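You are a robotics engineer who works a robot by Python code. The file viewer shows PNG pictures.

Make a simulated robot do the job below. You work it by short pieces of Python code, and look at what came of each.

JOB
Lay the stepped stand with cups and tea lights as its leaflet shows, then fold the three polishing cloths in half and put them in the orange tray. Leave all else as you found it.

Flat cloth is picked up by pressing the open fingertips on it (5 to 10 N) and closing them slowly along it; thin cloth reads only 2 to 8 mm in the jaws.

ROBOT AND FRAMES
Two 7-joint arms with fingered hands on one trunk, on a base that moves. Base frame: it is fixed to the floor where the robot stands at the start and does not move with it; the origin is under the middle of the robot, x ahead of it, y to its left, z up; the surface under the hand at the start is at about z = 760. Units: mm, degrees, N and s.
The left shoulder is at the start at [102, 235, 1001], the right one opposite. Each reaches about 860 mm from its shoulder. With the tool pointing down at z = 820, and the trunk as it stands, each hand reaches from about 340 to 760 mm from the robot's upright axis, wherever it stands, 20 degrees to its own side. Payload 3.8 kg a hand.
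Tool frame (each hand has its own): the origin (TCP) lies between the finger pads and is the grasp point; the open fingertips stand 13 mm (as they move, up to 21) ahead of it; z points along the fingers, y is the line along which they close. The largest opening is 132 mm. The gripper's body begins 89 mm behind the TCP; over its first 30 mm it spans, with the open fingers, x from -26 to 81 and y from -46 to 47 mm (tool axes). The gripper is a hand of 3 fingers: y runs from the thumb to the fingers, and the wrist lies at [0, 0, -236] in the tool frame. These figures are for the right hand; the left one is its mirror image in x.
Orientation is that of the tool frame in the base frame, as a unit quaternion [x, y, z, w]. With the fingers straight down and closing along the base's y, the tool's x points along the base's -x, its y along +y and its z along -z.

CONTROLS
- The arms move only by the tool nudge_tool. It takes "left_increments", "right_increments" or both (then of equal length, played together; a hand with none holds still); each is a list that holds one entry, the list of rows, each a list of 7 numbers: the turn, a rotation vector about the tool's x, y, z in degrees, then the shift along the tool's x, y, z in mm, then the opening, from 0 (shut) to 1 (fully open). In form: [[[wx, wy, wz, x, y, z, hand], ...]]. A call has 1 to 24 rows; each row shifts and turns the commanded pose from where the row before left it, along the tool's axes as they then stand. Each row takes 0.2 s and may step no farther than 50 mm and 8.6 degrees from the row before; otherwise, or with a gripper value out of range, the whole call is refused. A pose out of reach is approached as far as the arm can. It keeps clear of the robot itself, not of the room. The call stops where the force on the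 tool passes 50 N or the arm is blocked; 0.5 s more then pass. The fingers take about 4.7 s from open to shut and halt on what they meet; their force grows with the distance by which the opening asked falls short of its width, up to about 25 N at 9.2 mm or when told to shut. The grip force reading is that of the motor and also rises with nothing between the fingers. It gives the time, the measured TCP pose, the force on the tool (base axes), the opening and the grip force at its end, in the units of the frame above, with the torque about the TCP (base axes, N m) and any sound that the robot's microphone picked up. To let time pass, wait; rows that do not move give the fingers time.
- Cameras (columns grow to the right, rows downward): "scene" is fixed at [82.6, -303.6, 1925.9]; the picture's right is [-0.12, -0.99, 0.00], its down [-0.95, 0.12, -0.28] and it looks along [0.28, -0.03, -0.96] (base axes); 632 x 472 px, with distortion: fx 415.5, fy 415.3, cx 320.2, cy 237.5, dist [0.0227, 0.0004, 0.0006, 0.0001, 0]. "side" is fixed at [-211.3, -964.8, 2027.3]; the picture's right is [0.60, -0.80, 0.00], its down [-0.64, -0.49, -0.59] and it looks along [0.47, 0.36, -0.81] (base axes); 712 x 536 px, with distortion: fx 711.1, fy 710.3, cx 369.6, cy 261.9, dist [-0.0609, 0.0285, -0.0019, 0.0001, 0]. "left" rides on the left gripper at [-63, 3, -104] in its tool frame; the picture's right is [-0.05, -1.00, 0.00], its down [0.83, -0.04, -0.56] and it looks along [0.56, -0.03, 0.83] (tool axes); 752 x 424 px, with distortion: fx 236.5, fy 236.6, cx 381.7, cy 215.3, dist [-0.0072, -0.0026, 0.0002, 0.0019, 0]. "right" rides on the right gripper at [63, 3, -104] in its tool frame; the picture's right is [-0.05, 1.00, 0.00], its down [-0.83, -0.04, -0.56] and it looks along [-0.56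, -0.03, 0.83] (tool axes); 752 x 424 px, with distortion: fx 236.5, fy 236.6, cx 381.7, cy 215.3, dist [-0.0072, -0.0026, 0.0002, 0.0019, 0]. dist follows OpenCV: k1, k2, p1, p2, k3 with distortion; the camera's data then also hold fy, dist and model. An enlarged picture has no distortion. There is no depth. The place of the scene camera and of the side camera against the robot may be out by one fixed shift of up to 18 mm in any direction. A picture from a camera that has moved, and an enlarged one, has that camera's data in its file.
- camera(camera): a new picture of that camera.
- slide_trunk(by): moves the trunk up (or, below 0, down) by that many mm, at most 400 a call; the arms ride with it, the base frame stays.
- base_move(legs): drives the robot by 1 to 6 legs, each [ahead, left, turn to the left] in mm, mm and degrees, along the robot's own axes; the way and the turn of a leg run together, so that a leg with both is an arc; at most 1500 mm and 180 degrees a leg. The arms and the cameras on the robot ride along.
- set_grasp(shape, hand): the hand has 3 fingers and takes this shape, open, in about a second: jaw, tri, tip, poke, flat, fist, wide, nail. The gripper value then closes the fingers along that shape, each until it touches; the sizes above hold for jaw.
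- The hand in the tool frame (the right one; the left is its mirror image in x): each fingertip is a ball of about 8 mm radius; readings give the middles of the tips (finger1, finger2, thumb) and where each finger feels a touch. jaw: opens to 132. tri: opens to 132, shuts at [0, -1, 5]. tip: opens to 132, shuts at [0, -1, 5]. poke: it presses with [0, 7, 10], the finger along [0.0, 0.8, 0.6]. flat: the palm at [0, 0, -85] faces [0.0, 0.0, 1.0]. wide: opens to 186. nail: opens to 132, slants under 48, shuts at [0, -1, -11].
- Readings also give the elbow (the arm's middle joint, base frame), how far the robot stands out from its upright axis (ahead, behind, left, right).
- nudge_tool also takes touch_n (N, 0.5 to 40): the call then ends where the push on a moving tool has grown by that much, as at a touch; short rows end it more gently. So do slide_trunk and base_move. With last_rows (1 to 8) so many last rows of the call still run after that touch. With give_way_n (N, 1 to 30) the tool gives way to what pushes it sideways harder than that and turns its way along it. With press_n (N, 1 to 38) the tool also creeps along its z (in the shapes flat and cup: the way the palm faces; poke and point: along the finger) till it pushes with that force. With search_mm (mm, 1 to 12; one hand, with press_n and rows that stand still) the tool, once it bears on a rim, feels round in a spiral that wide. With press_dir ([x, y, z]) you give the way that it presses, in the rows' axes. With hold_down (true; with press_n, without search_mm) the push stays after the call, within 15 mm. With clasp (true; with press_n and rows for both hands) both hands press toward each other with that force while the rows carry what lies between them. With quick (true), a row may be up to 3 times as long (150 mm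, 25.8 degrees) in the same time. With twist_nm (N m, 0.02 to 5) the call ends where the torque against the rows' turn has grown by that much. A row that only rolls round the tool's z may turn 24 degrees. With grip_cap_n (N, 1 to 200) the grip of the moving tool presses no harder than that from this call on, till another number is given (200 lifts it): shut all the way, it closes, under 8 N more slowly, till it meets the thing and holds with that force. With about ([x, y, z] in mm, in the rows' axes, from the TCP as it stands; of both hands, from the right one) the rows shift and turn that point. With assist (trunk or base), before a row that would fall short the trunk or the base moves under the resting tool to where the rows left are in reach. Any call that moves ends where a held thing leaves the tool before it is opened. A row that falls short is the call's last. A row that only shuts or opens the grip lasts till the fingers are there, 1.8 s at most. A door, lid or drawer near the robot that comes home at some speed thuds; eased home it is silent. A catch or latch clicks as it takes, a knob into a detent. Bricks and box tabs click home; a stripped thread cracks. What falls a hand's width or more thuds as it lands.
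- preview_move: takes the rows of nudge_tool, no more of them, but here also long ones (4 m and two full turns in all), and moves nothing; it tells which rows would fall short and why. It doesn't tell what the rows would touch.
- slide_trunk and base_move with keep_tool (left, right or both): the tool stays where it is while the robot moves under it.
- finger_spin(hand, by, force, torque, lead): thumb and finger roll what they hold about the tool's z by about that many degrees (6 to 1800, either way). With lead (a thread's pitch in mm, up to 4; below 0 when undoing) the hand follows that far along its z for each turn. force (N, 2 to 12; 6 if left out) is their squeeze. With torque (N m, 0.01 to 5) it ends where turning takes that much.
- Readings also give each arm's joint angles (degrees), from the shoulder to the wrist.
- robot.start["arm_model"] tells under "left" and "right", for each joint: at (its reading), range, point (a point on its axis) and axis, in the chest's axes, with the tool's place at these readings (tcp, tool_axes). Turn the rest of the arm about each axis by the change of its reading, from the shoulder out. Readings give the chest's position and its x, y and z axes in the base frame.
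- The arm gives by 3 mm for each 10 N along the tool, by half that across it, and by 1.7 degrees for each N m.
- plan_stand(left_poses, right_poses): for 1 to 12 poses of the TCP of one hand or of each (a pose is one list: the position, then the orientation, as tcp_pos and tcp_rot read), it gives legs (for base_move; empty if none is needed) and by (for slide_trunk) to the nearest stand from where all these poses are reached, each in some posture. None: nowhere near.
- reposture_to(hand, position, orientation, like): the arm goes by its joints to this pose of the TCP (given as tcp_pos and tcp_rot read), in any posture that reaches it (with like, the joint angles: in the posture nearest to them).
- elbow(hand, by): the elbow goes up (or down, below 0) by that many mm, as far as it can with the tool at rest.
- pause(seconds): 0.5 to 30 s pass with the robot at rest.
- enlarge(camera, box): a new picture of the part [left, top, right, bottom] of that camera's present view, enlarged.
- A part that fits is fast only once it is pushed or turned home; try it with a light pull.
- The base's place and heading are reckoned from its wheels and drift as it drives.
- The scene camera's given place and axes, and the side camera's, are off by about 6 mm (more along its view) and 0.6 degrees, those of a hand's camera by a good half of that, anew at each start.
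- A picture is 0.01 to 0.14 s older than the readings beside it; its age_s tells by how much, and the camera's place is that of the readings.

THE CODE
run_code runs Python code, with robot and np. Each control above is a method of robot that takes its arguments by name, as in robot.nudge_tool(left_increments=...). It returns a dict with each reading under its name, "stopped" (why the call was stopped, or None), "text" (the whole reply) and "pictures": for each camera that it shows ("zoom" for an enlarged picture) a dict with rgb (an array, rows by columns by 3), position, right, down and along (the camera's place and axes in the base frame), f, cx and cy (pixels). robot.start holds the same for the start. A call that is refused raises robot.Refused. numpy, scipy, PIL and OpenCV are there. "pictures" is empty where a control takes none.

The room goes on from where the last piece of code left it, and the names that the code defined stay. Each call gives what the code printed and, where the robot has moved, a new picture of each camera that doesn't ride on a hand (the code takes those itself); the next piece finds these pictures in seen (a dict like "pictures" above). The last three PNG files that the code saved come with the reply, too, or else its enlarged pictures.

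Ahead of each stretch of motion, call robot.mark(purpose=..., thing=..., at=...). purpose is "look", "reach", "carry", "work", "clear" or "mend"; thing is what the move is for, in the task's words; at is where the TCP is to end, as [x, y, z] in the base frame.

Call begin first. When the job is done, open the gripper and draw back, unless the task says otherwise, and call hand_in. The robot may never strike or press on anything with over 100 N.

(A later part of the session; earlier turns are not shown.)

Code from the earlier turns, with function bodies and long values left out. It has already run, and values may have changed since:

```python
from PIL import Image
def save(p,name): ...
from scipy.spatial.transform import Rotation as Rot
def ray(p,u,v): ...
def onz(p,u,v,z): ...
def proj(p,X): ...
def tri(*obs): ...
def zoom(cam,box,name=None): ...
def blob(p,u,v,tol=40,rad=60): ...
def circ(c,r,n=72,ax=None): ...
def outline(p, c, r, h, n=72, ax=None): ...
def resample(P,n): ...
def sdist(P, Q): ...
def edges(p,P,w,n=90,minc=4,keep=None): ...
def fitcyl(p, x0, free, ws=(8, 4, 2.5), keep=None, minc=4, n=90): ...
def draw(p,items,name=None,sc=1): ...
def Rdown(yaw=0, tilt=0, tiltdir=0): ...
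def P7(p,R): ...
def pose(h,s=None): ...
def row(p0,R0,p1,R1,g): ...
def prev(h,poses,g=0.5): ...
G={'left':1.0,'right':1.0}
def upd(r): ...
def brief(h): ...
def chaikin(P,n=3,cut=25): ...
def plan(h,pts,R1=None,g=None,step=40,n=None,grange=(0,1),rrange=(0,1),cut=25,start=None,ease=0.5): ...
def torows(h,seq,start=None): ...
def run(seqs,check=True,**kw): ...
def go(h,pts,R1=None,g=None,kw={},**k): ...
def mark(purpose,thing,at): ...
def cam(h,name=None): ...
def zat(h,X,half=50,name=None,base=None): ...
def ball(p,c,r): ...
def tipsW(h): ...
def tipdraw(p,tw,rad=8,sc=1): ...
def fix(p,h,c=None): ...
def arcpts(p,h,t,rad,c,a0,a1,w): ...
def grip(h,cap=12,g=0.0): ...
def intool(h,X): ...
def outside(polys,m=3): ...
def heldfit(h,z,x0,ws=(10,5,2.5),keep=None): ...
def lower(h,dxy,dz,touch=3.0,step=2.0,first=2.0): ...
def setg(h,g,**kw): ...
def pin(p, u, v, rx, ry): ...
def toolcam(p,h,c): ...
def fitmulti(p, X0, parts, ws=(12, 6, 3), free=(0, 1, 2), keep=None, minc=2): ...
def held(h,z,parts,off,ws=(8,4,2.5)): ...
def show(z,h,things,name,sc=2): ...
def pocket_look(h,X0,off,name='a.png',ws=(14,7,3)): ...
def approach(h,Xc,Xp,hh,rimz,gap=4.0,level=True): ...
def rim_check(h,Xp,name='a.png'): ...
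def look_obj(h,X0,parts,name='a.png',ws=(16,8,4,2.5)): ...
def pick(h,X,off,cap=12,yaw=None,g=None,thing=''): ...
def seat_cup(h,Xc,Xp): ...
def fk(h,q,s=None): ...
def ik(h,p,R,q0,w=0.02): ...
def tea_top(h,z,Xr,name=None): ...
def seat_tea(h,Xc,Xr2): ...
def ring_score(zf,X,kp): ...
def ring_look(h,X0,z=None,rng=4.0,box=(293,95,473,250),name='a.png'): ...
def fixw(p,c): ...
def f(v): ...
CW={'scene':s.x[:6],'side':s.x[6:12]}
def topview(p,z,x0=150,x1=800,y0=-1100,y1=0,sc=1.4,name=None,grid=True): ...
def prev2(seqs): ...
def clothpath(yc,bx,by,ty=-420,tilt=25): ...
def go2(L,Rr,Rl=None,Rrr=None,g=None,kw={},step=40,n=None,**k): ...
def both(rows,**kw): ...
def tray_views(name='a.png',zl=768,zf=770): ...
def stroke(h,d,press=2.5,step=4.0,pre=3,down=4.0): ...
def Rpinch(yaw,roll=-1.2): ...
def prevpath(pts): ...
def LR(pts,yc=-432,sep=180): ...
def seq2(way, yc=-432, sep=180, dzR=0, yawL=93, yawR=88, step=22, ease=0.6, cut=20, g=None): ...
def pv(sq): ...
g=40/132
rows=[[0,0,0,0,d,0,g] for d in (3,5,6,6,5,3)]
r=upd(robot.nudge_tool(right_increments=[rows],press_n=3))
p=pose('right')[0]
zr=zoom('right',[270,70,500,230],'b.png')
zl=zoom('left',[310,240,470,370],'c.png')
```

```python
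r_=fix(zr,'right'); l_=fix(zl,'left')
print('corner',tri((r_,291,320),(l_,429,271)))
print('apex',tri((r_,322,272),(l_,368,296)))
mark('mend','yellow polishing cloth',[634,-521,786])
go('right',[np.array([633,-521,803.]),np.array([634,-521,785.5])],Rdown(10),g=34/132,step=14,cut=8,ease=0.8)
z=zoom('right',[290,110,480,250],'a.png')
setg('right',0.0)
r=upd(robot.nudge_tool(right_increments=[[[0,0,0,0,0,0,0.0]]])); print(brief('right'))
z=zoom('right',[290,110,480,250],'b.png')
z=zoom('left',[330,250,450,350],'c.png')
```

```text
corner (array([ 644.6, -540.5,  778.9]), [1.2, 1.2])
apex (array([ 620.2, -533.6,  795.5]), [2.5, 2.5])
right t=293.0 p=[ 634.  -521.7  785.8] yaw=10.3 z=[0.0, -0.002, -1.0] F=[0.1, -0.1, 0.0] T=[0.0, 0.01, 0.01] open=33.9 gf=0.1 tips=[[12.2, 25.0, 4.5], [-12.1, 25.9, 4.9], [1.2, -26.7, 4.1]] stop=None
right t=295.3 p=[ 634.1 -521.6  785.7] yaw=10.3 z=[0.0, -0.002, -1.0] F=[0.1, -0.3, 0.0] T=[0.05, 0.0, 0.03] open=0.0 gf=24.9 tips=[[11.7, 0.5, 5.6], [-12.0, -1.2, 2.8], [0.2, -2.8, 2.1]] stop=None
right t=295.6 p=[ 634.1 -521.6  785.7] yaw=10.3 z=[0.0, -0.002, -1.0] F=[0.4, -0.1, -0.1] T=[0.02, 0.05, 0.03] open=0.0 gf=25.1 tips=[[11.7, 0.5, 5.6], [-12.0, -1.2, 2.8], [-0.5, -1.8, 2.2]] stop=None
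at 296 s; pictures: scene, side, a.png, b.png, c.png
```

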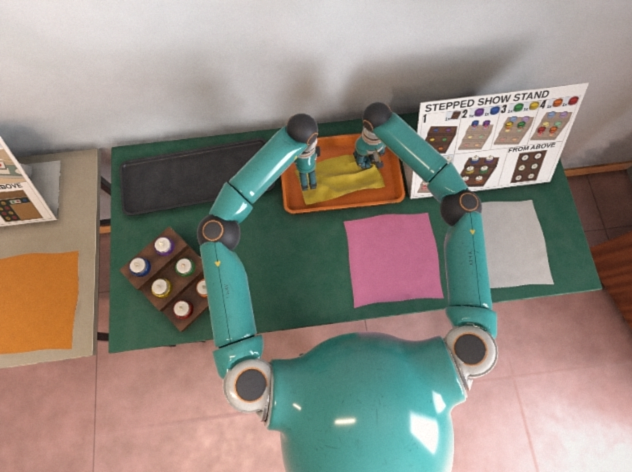

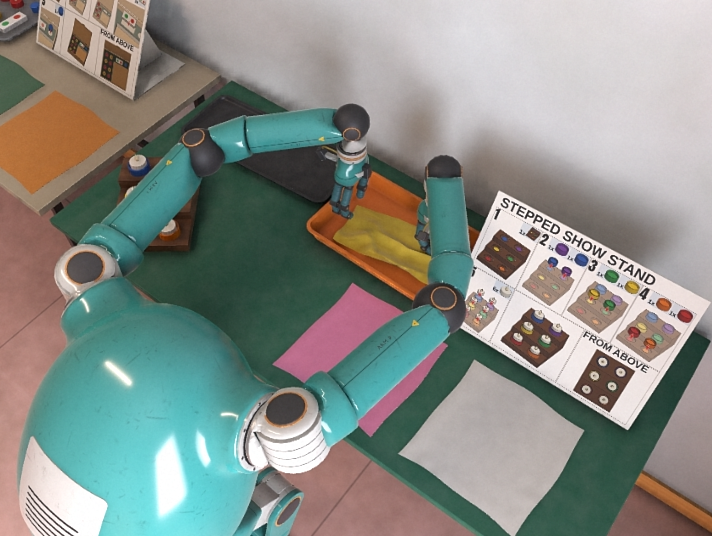

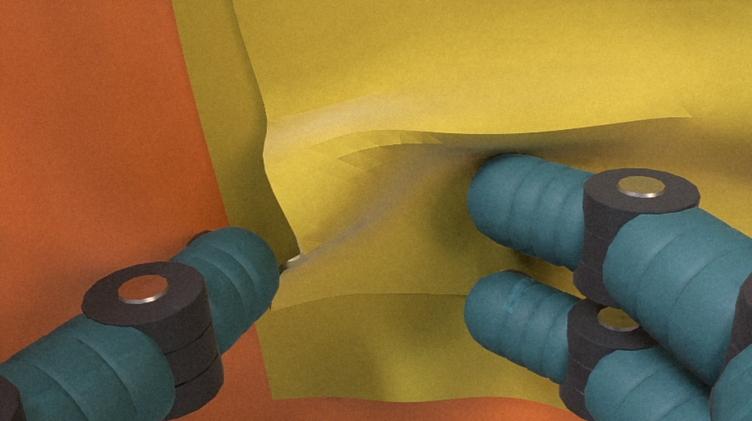

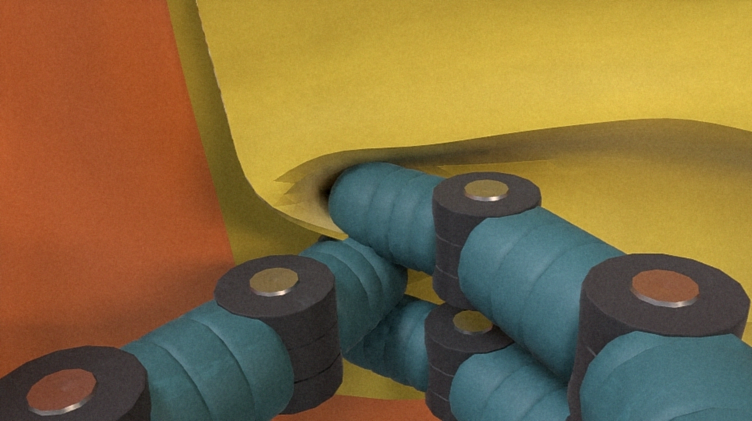

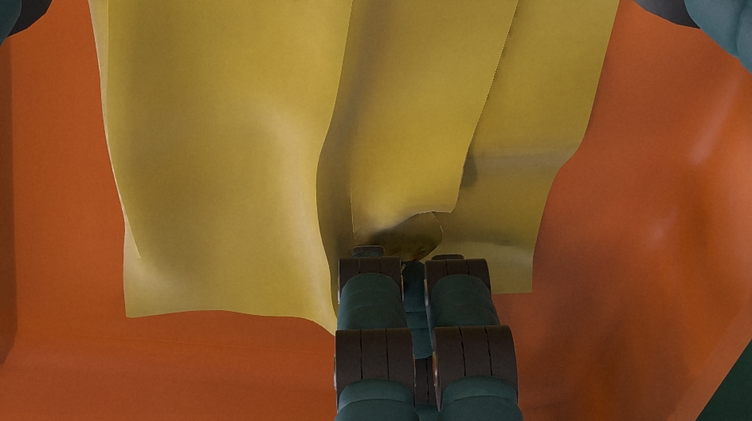

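```python
mark('mend','yellow polishing cloth',[664,-524,790])
go('right',[np.array([640,-523,794.]),np.array([664,-526,792.])],Rdown(10,7,0),step=7,cut=5,ease=0.6)
PL,PR=tray_views('a.png')
z=zoom('right',[270,70,500,250],'b.png')
z=zoom('left',[320,240,470,360],'c.png')
```

```text
right t=297.3 p=[ 664.2 -526.8  791.5] yaw=9.6 z=[0.116, -0.002, -0.993] F=[-0.4, -0.4, -0.2] T=[0.08, -0.05, 0.04] open=0.0 gf=25.2 tips=[[11.7, 0.5, 5.6], [-12.0, -1.2, 2.8], [-0.5, -1.8, 2.2]] stop=None
at 297 s; pictures: scene, side, a.png, b.png, c.png
```

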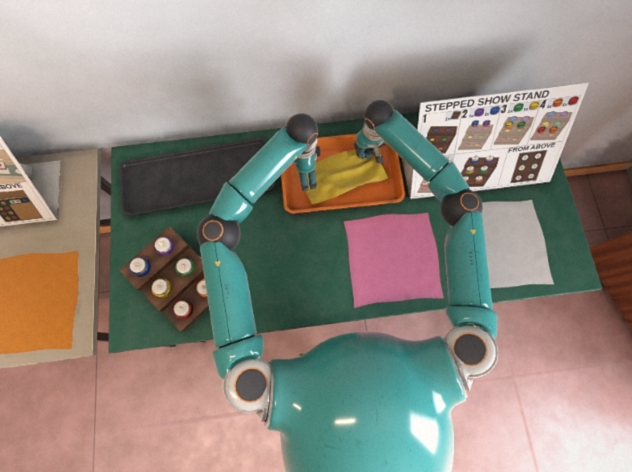

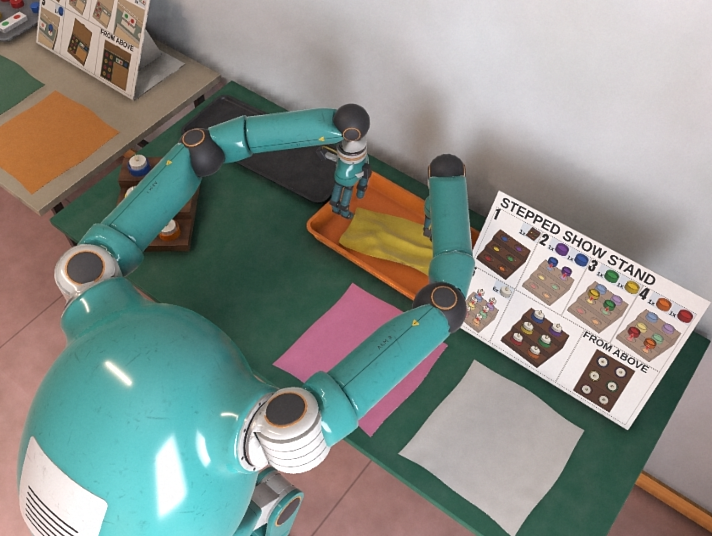

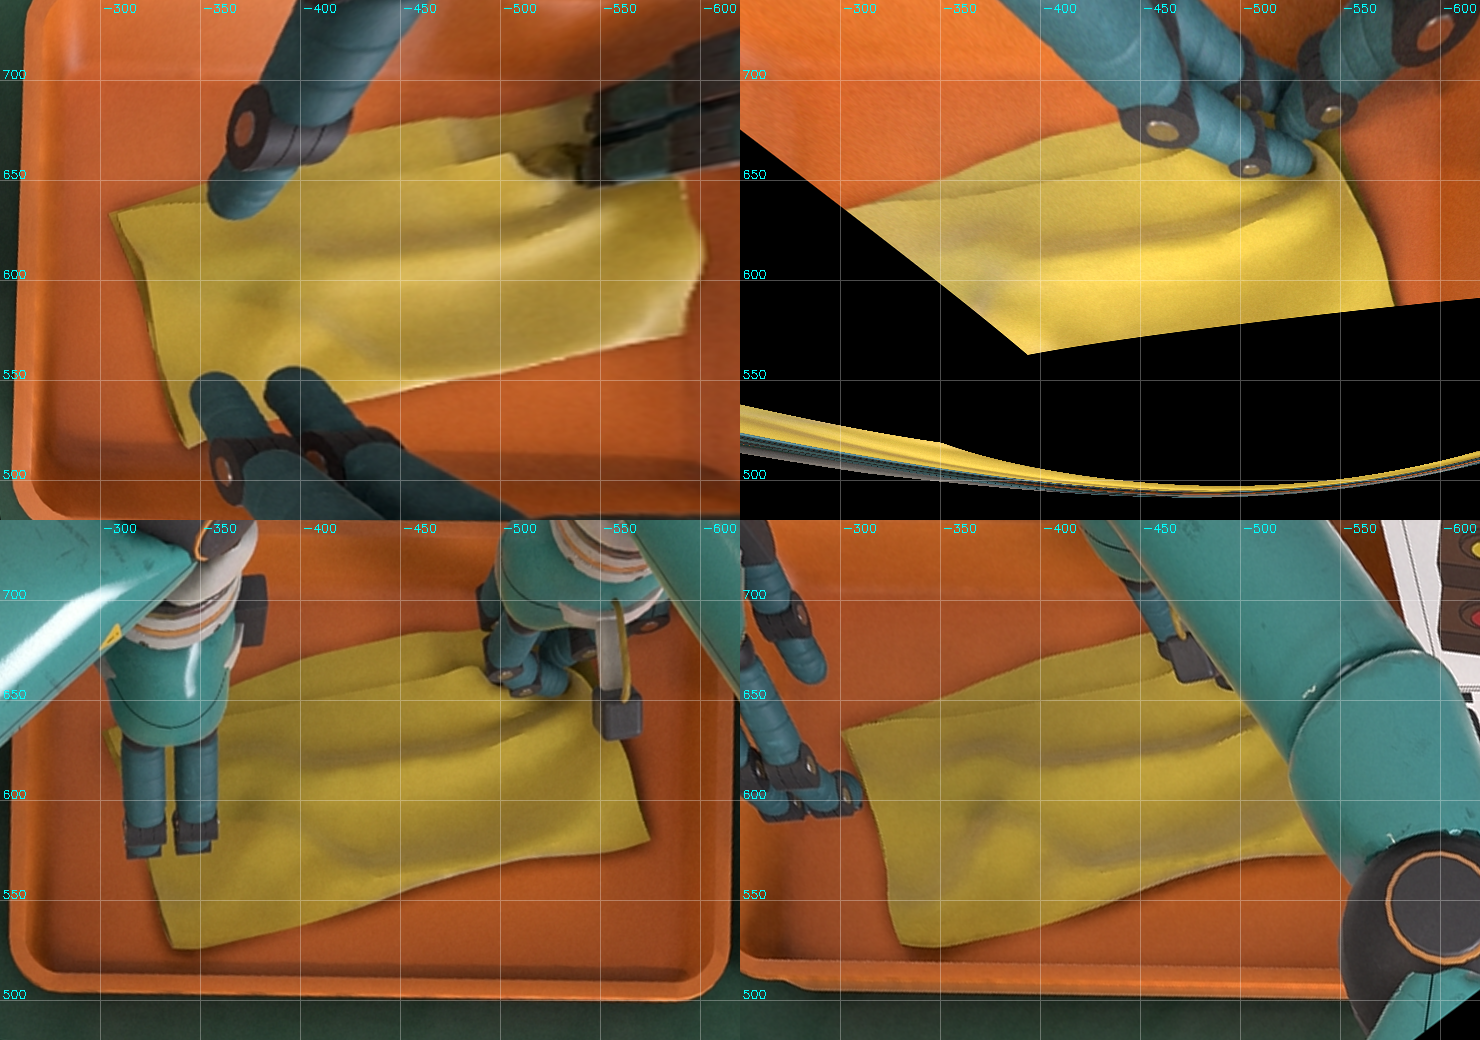

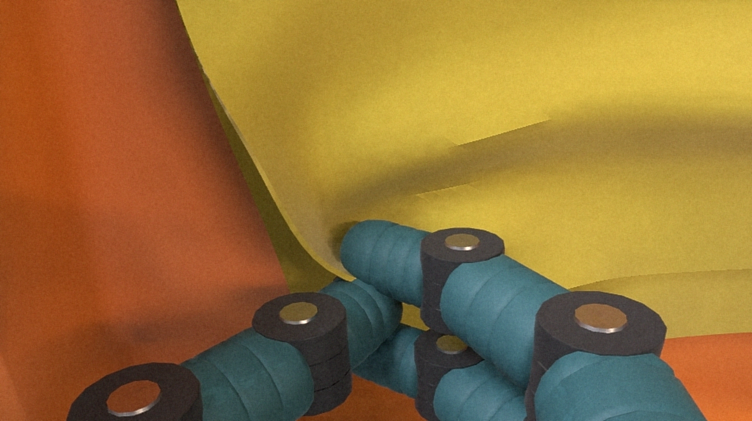

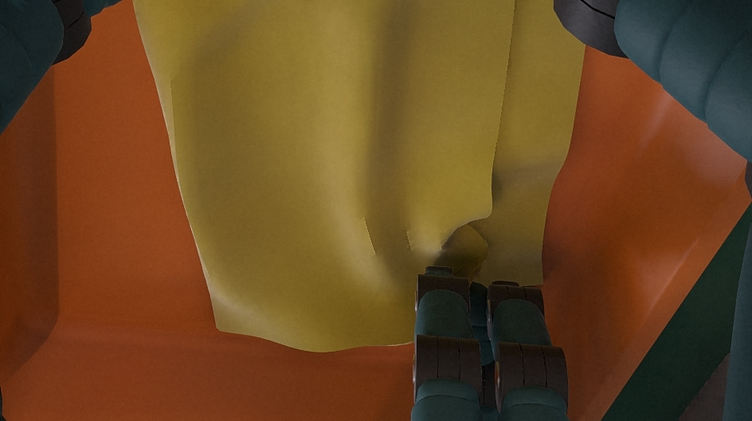

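```python
Rl=Rdown(100,16,-65)
print(Rl.apply([0,0,1]))
for t in([-12,15,5],[12,15,5],[0,-15.5,4]): print(Rl.apply(t).round(1))
C=np.array([579,-478,778.5]); P=C-Rl.apply([-12,15,5]); print('TCP',P,'wrist',P+Rl.apply([0,0,-236]))
p,R=pose('right'); print('right wrist',p+R.apply([0,0,-236]),'cam',p+R.apply([81,0,-104]),'knuckle',p+R.apply([12,50,-50]))
sq={'left':plan('left',[np.array([585,-420,845.]),P+[0,6,25],P+[0,0,7]],Rl,g=14/132,step=25,cut=20,rrange=(0,0.8),grange=(0,0.6))}
print(robot.preview_move(left_increments=[torows('left',sq['left'])])['text'][:500])
```

```text
[ 0.1 -0.2 -1. ]
[-16.    7.4  -9.1]
[-12.2 -15.4  -2.7]
[15.7  1.8 -2.7]
TCP [ 595.  -485.4  787.6] wrist [ 567.5 -426.5 1014.4]
right wrist [ 636.7 -526.3 1025.9] cam [ 572.8 -540.2  885.5] knuckle [ 638.3 -479.4  838.7]
every row is in reach
left fingertips at the last pose, as now bent (base frame): [[564.0, -481.0, 784.0], [568.0, -503.0, 790.0], [626.0, -480.0, 792.0]]
at 297 s; pictures: scene, side
```

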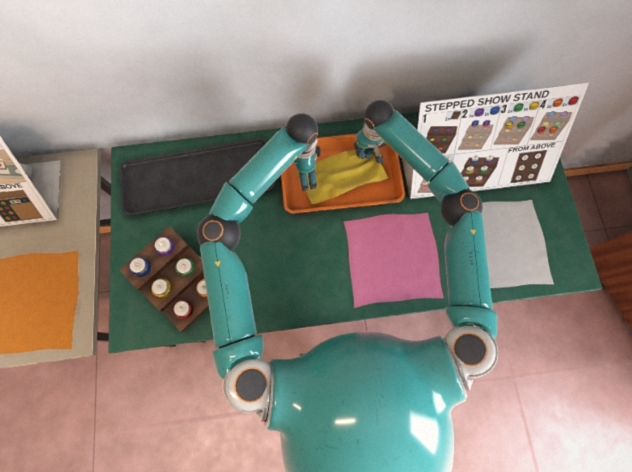

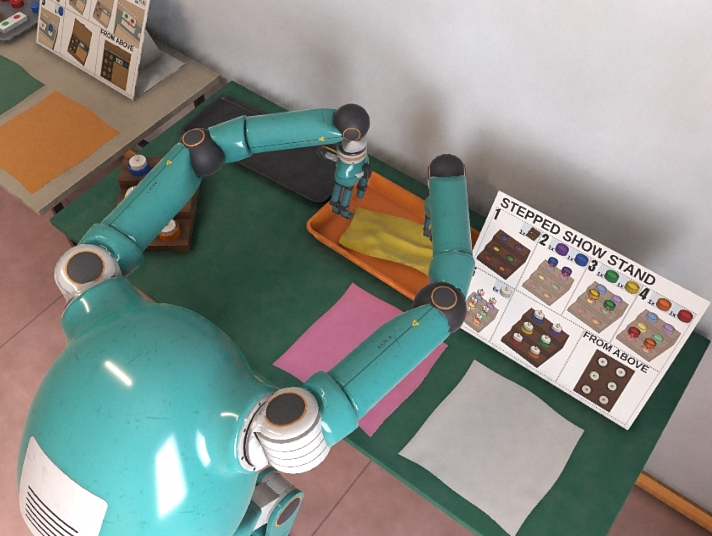

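```python
mark('mend','yellow polishing cloth',[660,-526,830])
go('right',[np.array([660,-526,830.])],Rdown(10,10,0),step=9,ease=0.6)
PL,PR=tray_views('a.png')
zr=zoom('right',[270,70,500,250],'b.png'); zr['tcp']=pose('right')
zl=zoom('left',[330,260,480,380],'c.png'); zl['tcp']=pose('left')
```

```text
right t=298.8 p=[ 659.4 -526.1  830.3] yaw=9.6 z=[0.18, -0.005, -0.984] F=[0.1, -0.1, -0.2] T=[0.02, 0.04, 0.03] open=0.0 gf=24.7 tips=[[11.7, 0.5, 5.6], [-12.0, -1.2, 2.8], [-0.5, -1.8, 2.2]] stop=None
at 299 s; pictures: scene, side, a.png, b.png, c.png
```

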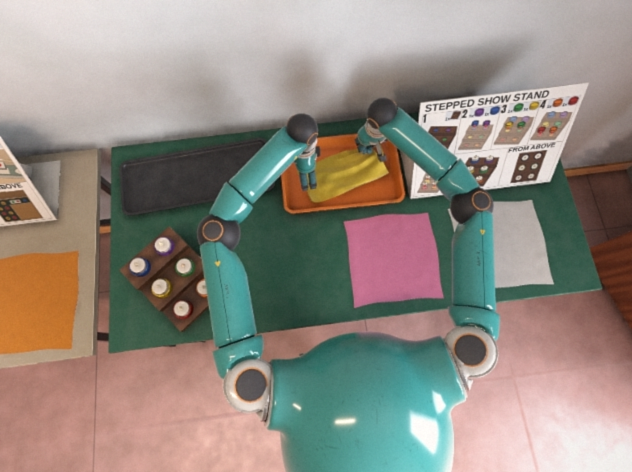

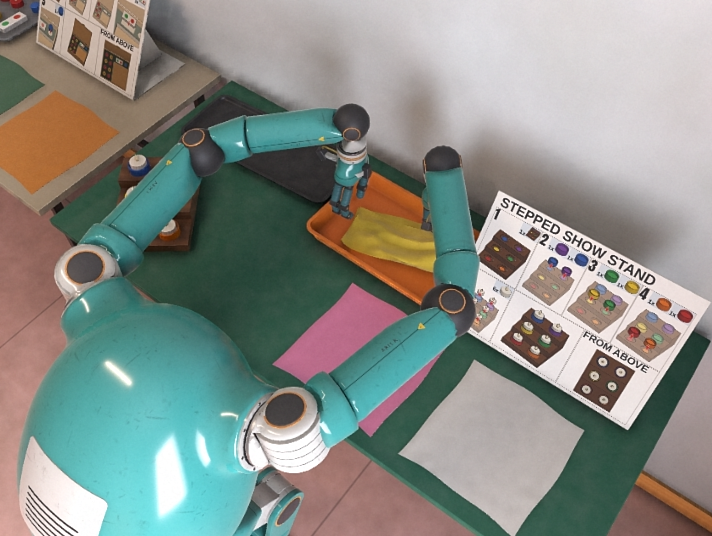

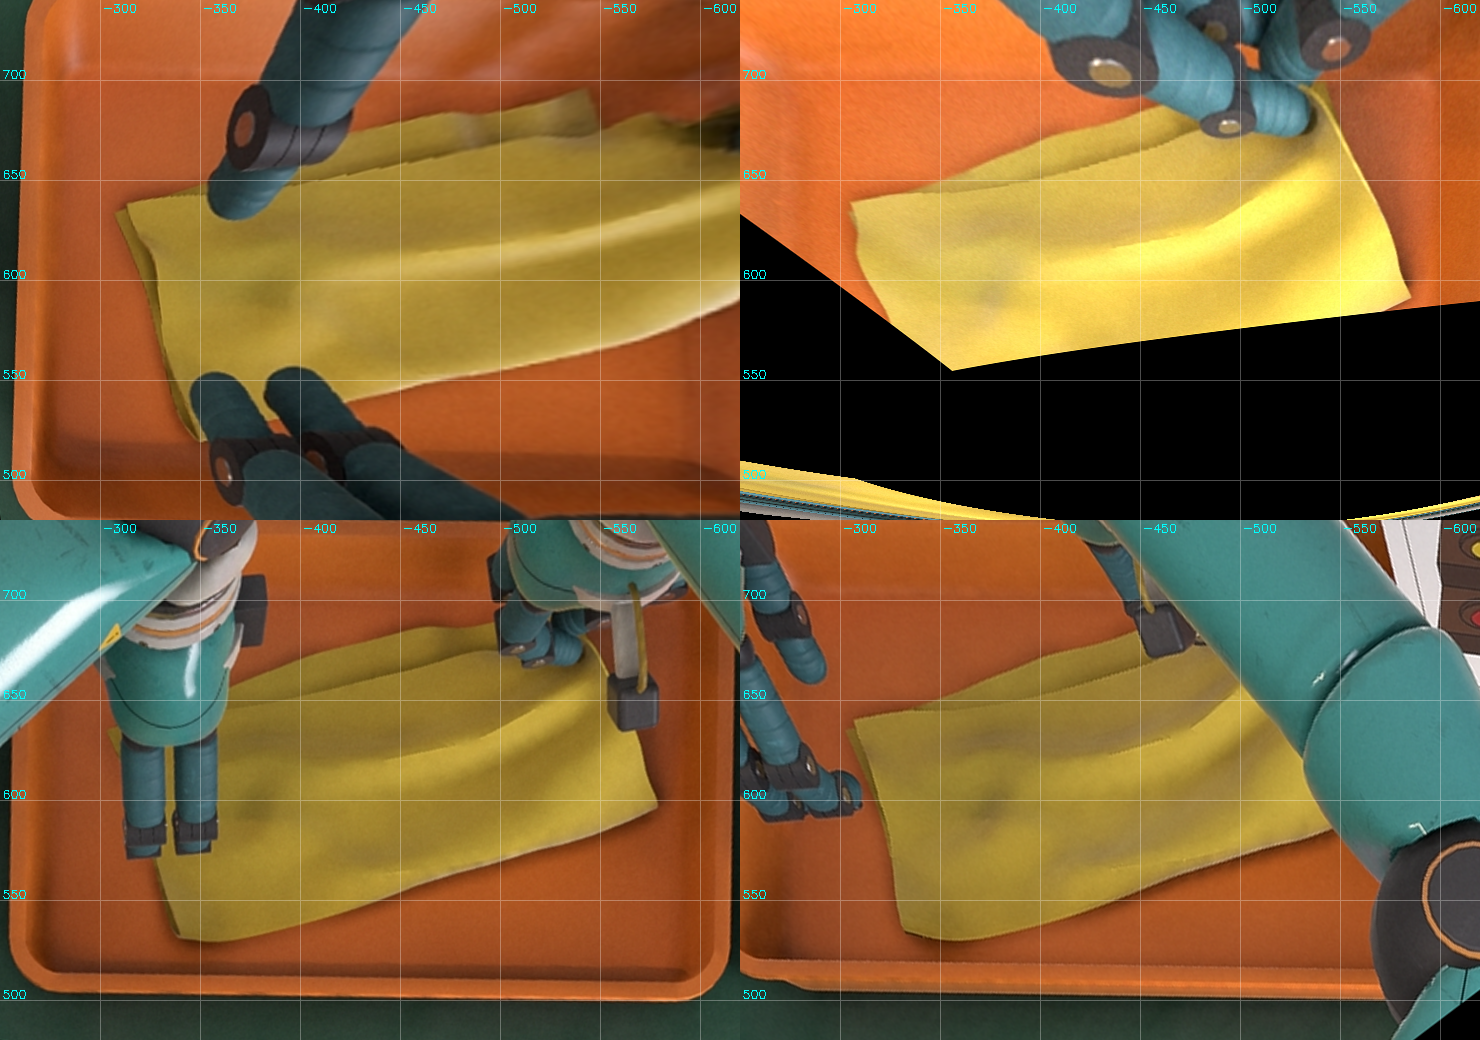

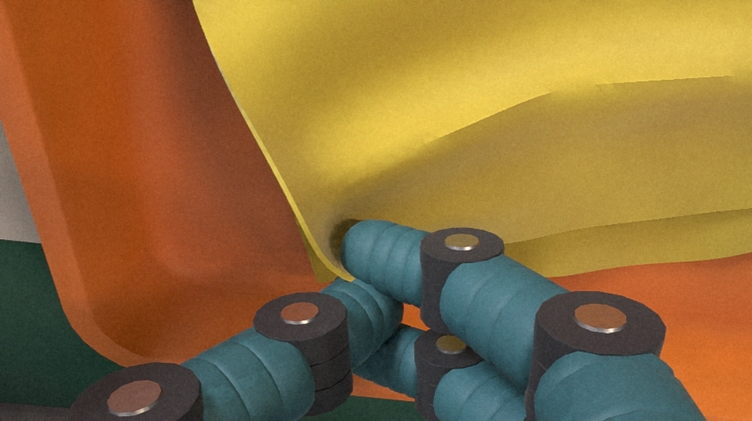

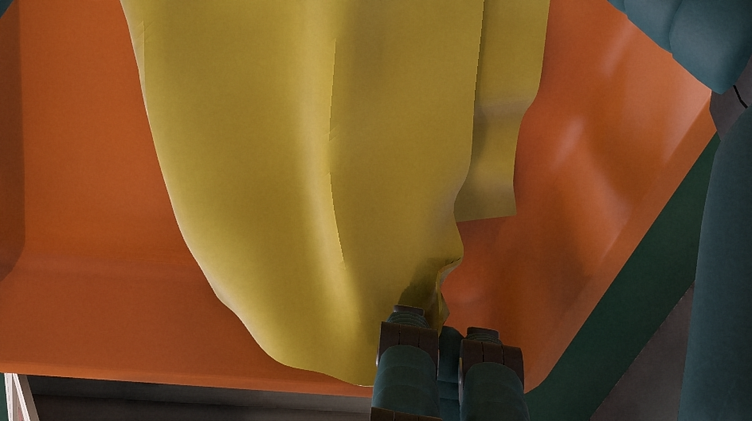

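```python
g=G['left']
mark('mend','yellow polishing cloth',[590,-388,785])
go('left',[np.array([589,-380,825.]),np.array([590,-388,791.])],Rpinch(104,-0.3),step=18,cut=15,ease=0.7)
r=upd(robot.nudge_tool(left_increments=[[[0,0,0,0,0,2,g]]*2+[[0,0,0,0,0,0,g]]*3],press_n=4)); print(brief('left'))
p0,R0=pose('left'); c=np.array([578,-325,p0[2]]); N=8; sl=[]
for i in range(1,N+1):
    t=i/N; u=0.4*t+0.6*(3*t*t-2*t**3); Q=Rot.from_euler('z',-8*u,degrees=True)
    sl.append((c+Q.apply(p0-c)+u*np.array([6,10,0]),Q*R0,g))
mark('mend','yellow polishing cloth',[661,-543,797])
sr=plan('right',[np.array([660,-536,822.]),np.array([661,-543,797.])],Rdown(5,8,0),n=N,cut=8)
run({'left':sl,'right':sr})
PL,PR=tray_views('a.png')
zr=zoom('right',[270,70,500,250],'b.png'); zr['tcp']=pose('right')
```

```text
left t=300.7 p=[ 589.9 -387.4  790.8] yaw=-256.0 z=[-0.01, 0.003, -1.0] F=[0.2, 0.1, 0.2] T=[0.0, 0.03, 0.0] open=43.1 gf=0.1 tips=[[-12.7, 30.8, 4.7], [11.5, 30.2, 4.9], [0.0, -30.8, 3.7]] stop=None
left t=302.1 p=[ 589.8 -387.8  783.9] yaw=-256.1 z=[-0.01, 0.003, -1.0] F=[-0.1, 0.6, 4.0] T=[-0.06, 0.14, -0.02] open=45.4 gf=0.1 tips=[[-12.7, 30.8, 4.7], [11.5, 30.2, 4.9], [-0.3, -30.5, 3.2]] stop=None
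left t=304.2 p=[ 587.6 -380.1  783.9] yaw=-264.1 z=[-0.006, -0.003, -1.0] F=[0.9, -1.5, 3.0] T=[-0.05, 0.15, 0.0] open=43.1 gf=0.0 tips=[[-12.7, 30.8, 4.7], [11.5, 30.2, 4.9], [-0.8, -31.1, 3.5]] stop=None
right t=304.2 p=[ 661.3 -542.2  797.2] yaw=5.3 z=[0.144, -0.001, -0.99] F=[-0.3, 0.8, -0.2] T=[0.07, 0.03, 0.03] open=0.0 gf=25.0 tips=[[11.7, 0.5, 5.6], [-12.0, -1.2, 2.8], [-0.5, -1.8, 2.2]] stop=None
at 304 s; pictures: scene, side, a.png, b.png
```

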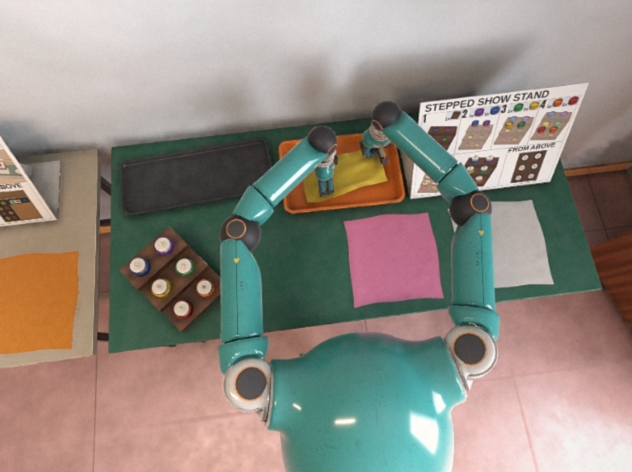

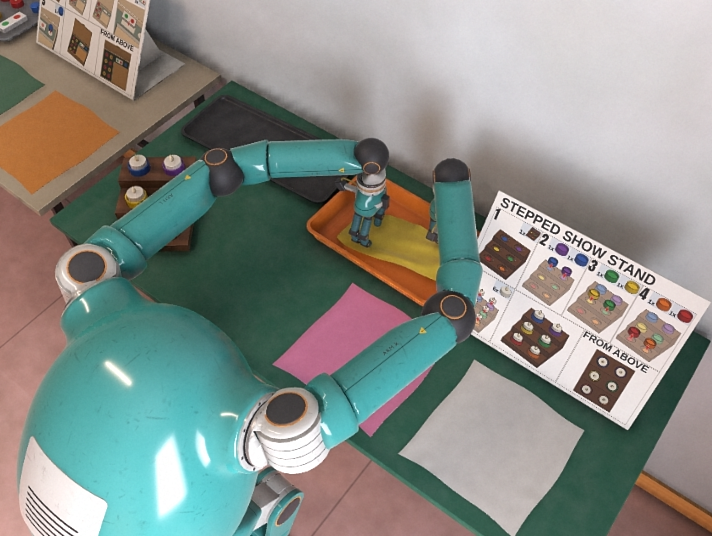

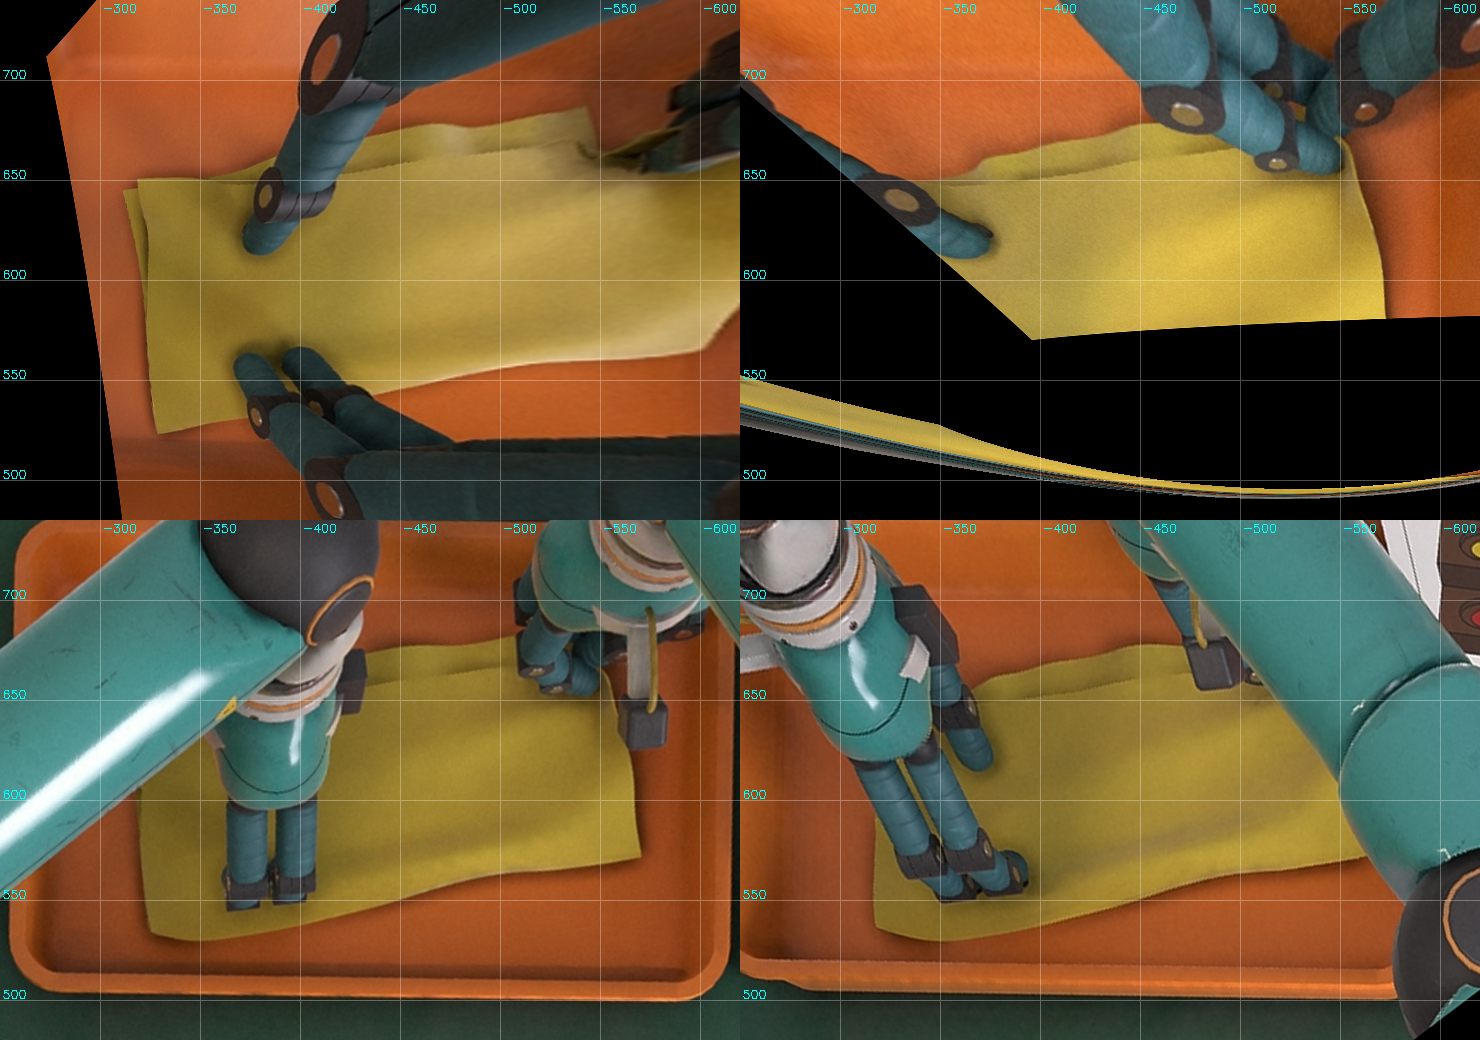

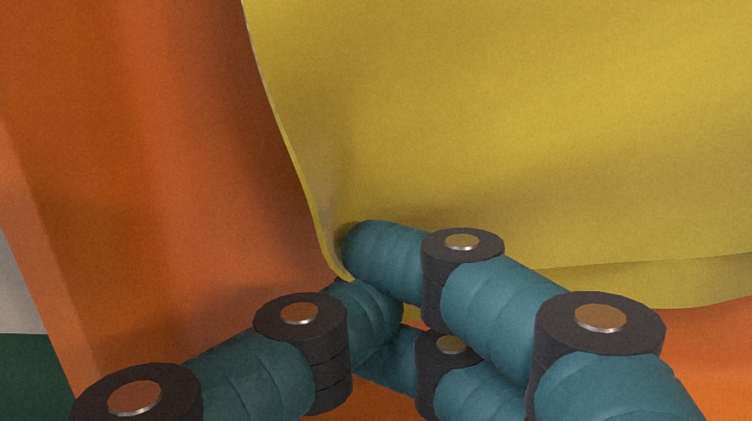

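```python
mark('mend','yellow polishing cloth',[669,-539,796])
go('right',[np.array([669,-539,796.])],Rdown(5,9,0),n=2)
mark('clear','yellow polishing cloth',[640,-460,850])
setg('right',22/132)
pl=pose('left')[0]; pr=pose('right')[0]
sq={'left':plan('left',[pl+[0,0,25],np.array([575,-380,850.])],Rdown(94),n=7,ease=0.9,cut=10),
    'right':plan('right',[pr+[0,0,28],np.array([650,-535,855.])],Rdown(15,6,0),n=7,ease=0.9,cut=10,rrange=(0.4,1))}
run(sq)
PL,PR=tray_views('a.png')
Image.fromarray(np.vstack([PL['rgb'],PR['rgb']])).save('c.png')
```

```text
right t=304.9 p=[ 668.9 -538.9  796.7] yaw=4.7 z=[0.152, 0.004, -0.988] F=[-0.6, -0.1, -0.1] T=[0.1, -0.02, 0.03] open=0.0 gf=25.1 tips=[[11.7, 0.5, 5.6], [-12.0, -1.2, 2.8], [-0.5, -1.8, 2.2]] stop=None
right t=306.2 p=[ 668.8 -539.4  796.5] yaw=4.6 z=[0.152, 0.002, -0.988] F=[-0.3, -0.5, 0.1] T=[0.09, -0.03, 0.02] open=22.4 gf=0.2 tips=[[12.5, 18.9, 5.5], [-11.6, 18.7, 5.1], [0.0, -19.8, 3.8]] stop=None
left t=308.1 p=[ 574.9 -379.3  848.5] yaw=-266.0 z=[-0.0, 0.006, -1.0] F=[0.7, 0.6, -0.1] T=[-0.09, 0.1, 0.0] open=44.5 gf=0.1 tips=[[-12.7, 30.8, 4.7], [11.5, 30.2, 4.9], [-0.8, -31.1, 3.5]] stop=None
right t=308.1 p=[ 650.1 -535.5  854.8] yaw=15.0 z=[0.107, 0.002, -0.994] F=[-0.1, -0.8, -0.2] T=[0.14, -0.02, 0.02] open=22.4 gf=0.0 tips=[[12.5, 18.9, 5.5], [-11.6, 18.7, 5.1], [0.0, -19.8, 3.8]] stop=None
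at 308 s; pictures: scene, side, a.png, c.png
```

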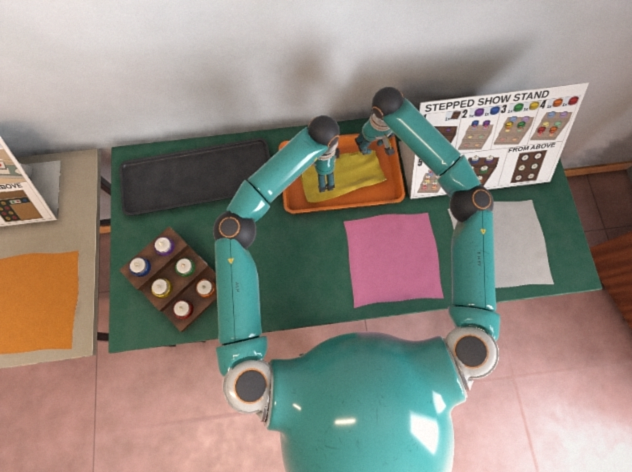

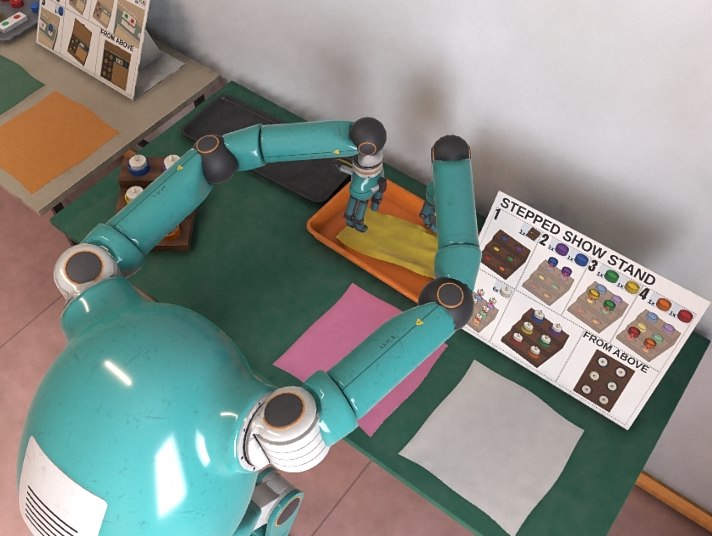

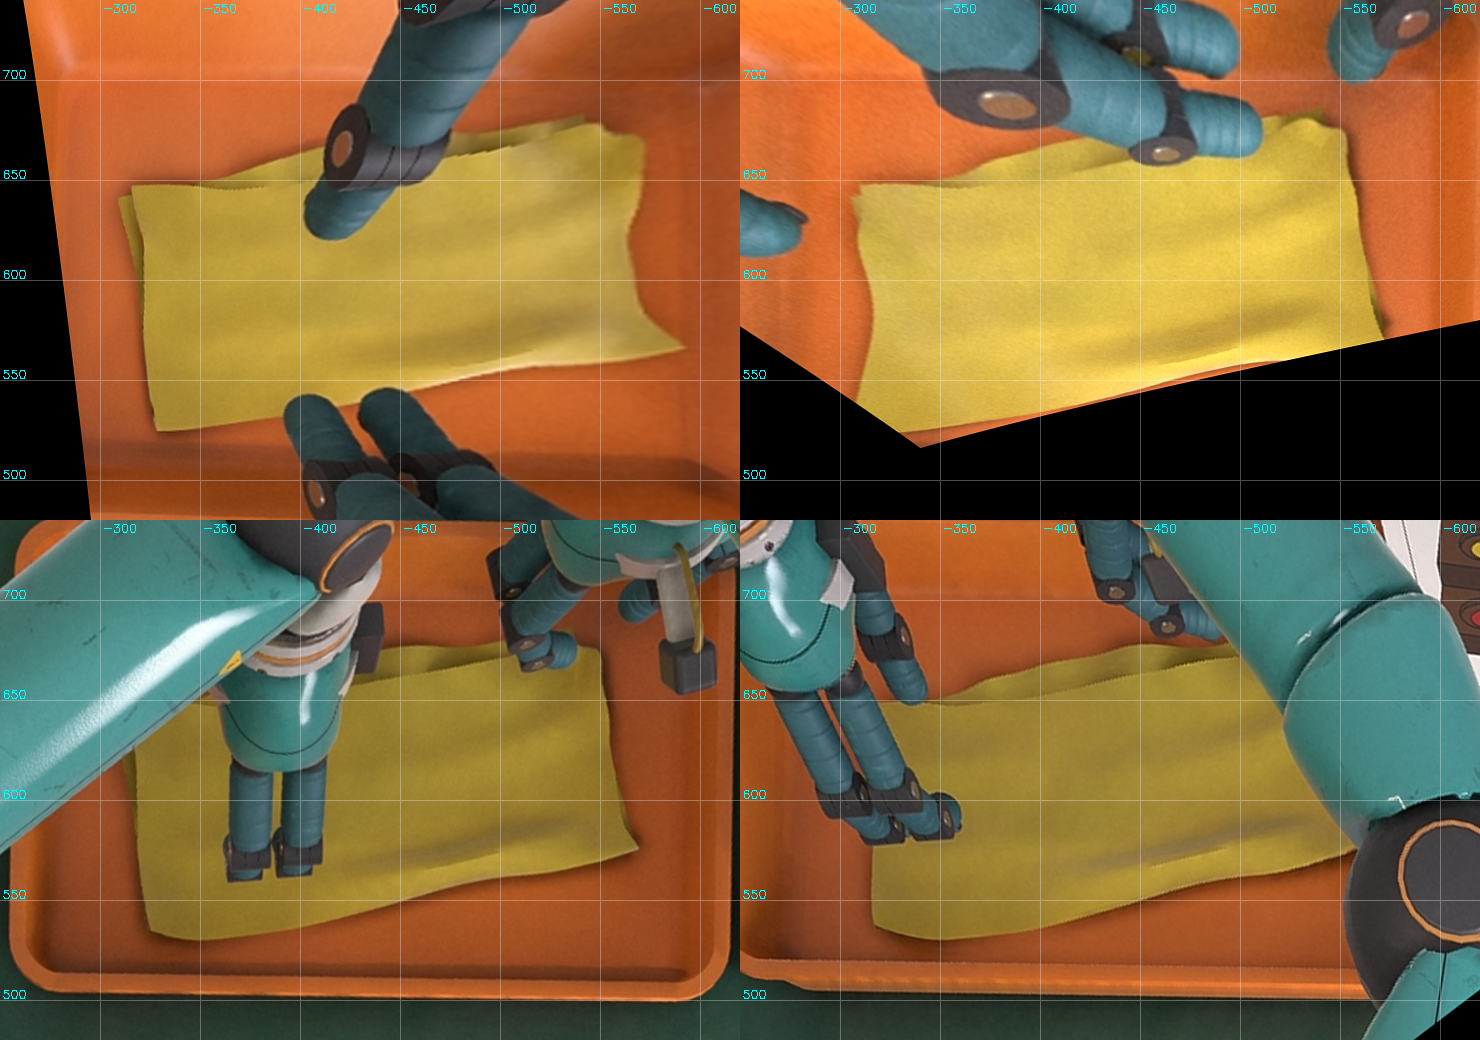

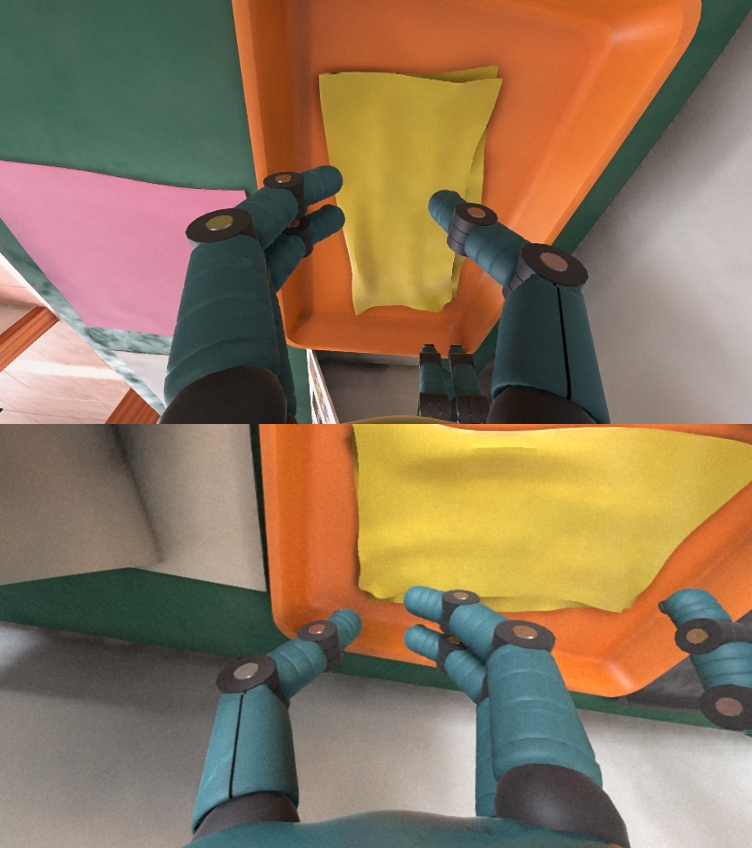

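```python
zr=zoom('right',[330,120,450,200],'a.png')
zl=zoom('left',[400,270,490,330],'b.png')
zs=fixw(zoom('scene',[330,195,460,320]),CW['scene'])
topview(zs,766,x0=170,x1=500,y0=-720,y1=-370,sc=2.4,name='c.png')
```

```text
at 308 s; pictures: a.png, b.png, c.png
```

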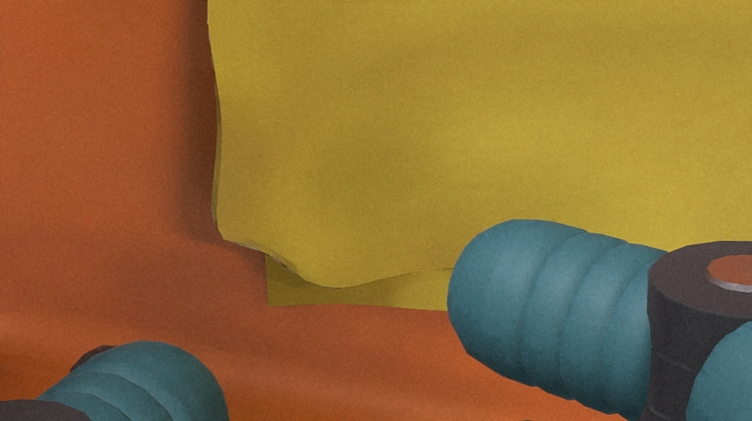

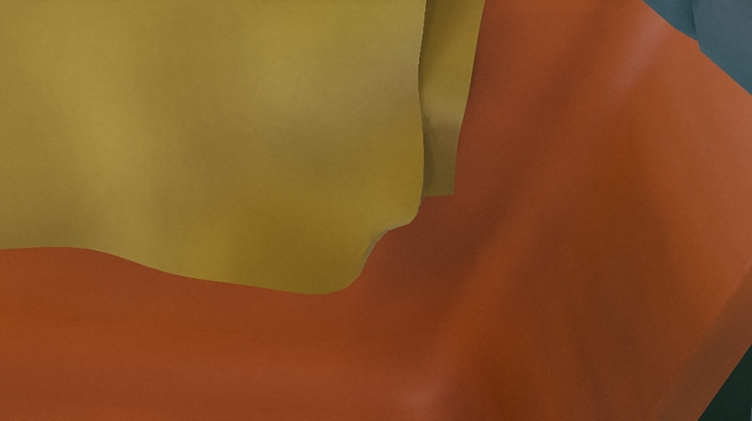

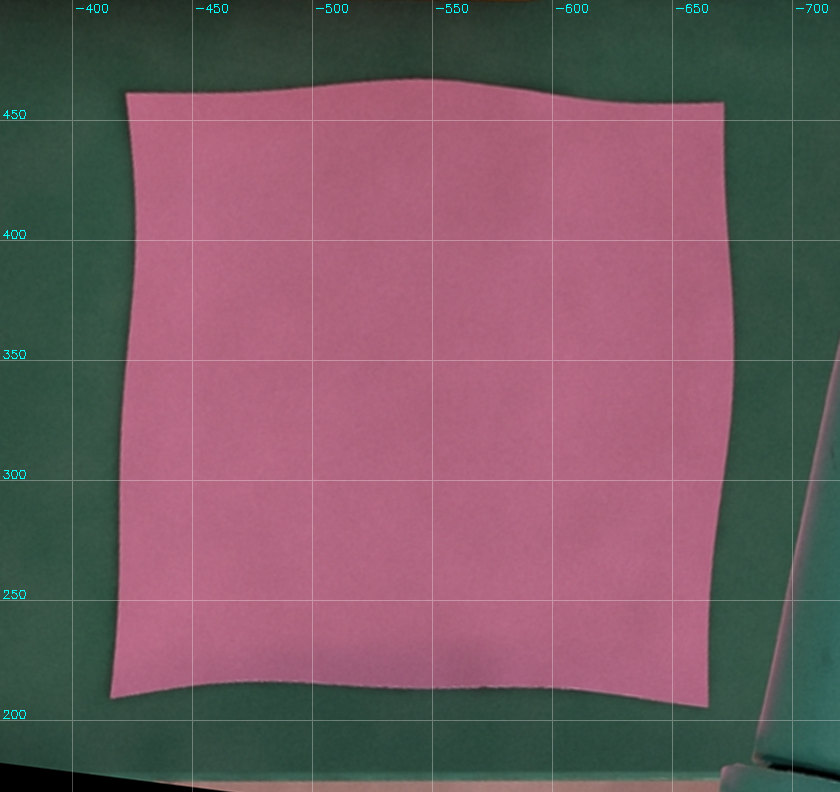

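```python
g=54/132
mark('reach','pink polishing cloth',[334,-547,826])
L=[np.array([520,-385,868.]),np.array([400,-425,862.]),np.array([336.5,-454,826.])]
Rr=[np.array([570,-525,872.]),np.array([440,-560,868.]),np.array([332,-641,826.])]
sq={'left':plan('left',L,Rpinch(88.7,-0.3),g=g,n=16,cut=30,grange=(0,0.7)),'right':plan('right',Rr,Rpinch(88.7,-0.3),g=g,n=16,cut=30,grange=(0,0.7),rrange=(0,0.97),ease=0.35)}
run(sq)
PL=cam('left'); PR=cam('right')
k=dict(x0=180,x1=490,y0=-700,y1=-390,sc=2.3)
Image.fromarray(np.hstack([topview(fix(PL,'left'),765.5,**k),topview(fix(PR,'right'),765.5,**k)])).save('a.png')
Image.fromarray(np.vstack([PL['rgb'],PR['rgb']])).save('c.png')
```

```text
left t=311.8 p=[ 336.6 -454.4  825.7] yaw=89.0 z=[-0.003, 0.006, -1.0] F=[0.9, 0.6, 0.3] T=[-0.11, 0.16, -0.01] open=53.2 gf=0.0 tips=[[-11.5, 35.3, 5.2], [12.3, 34.3, 5.3], [0.3, -35.9, 3.9]] stop=None
right t=311.8 p=[ 332.4 -641.2  826.5] yaw=88.7 z=[-0.007, 0.004, -1.0] F=[0.1, -0.3, -0.1] T=[0.04, 0.04, 0.0] open=52.9 gf=0.0 tips=[[12.0, 33.8, 5.9], [-12.6, 34.1, 5.1], [-0.2, -36.2, 4.1]] stop=None
at 312 s; pictures: scene, side, a.png, c.png
```

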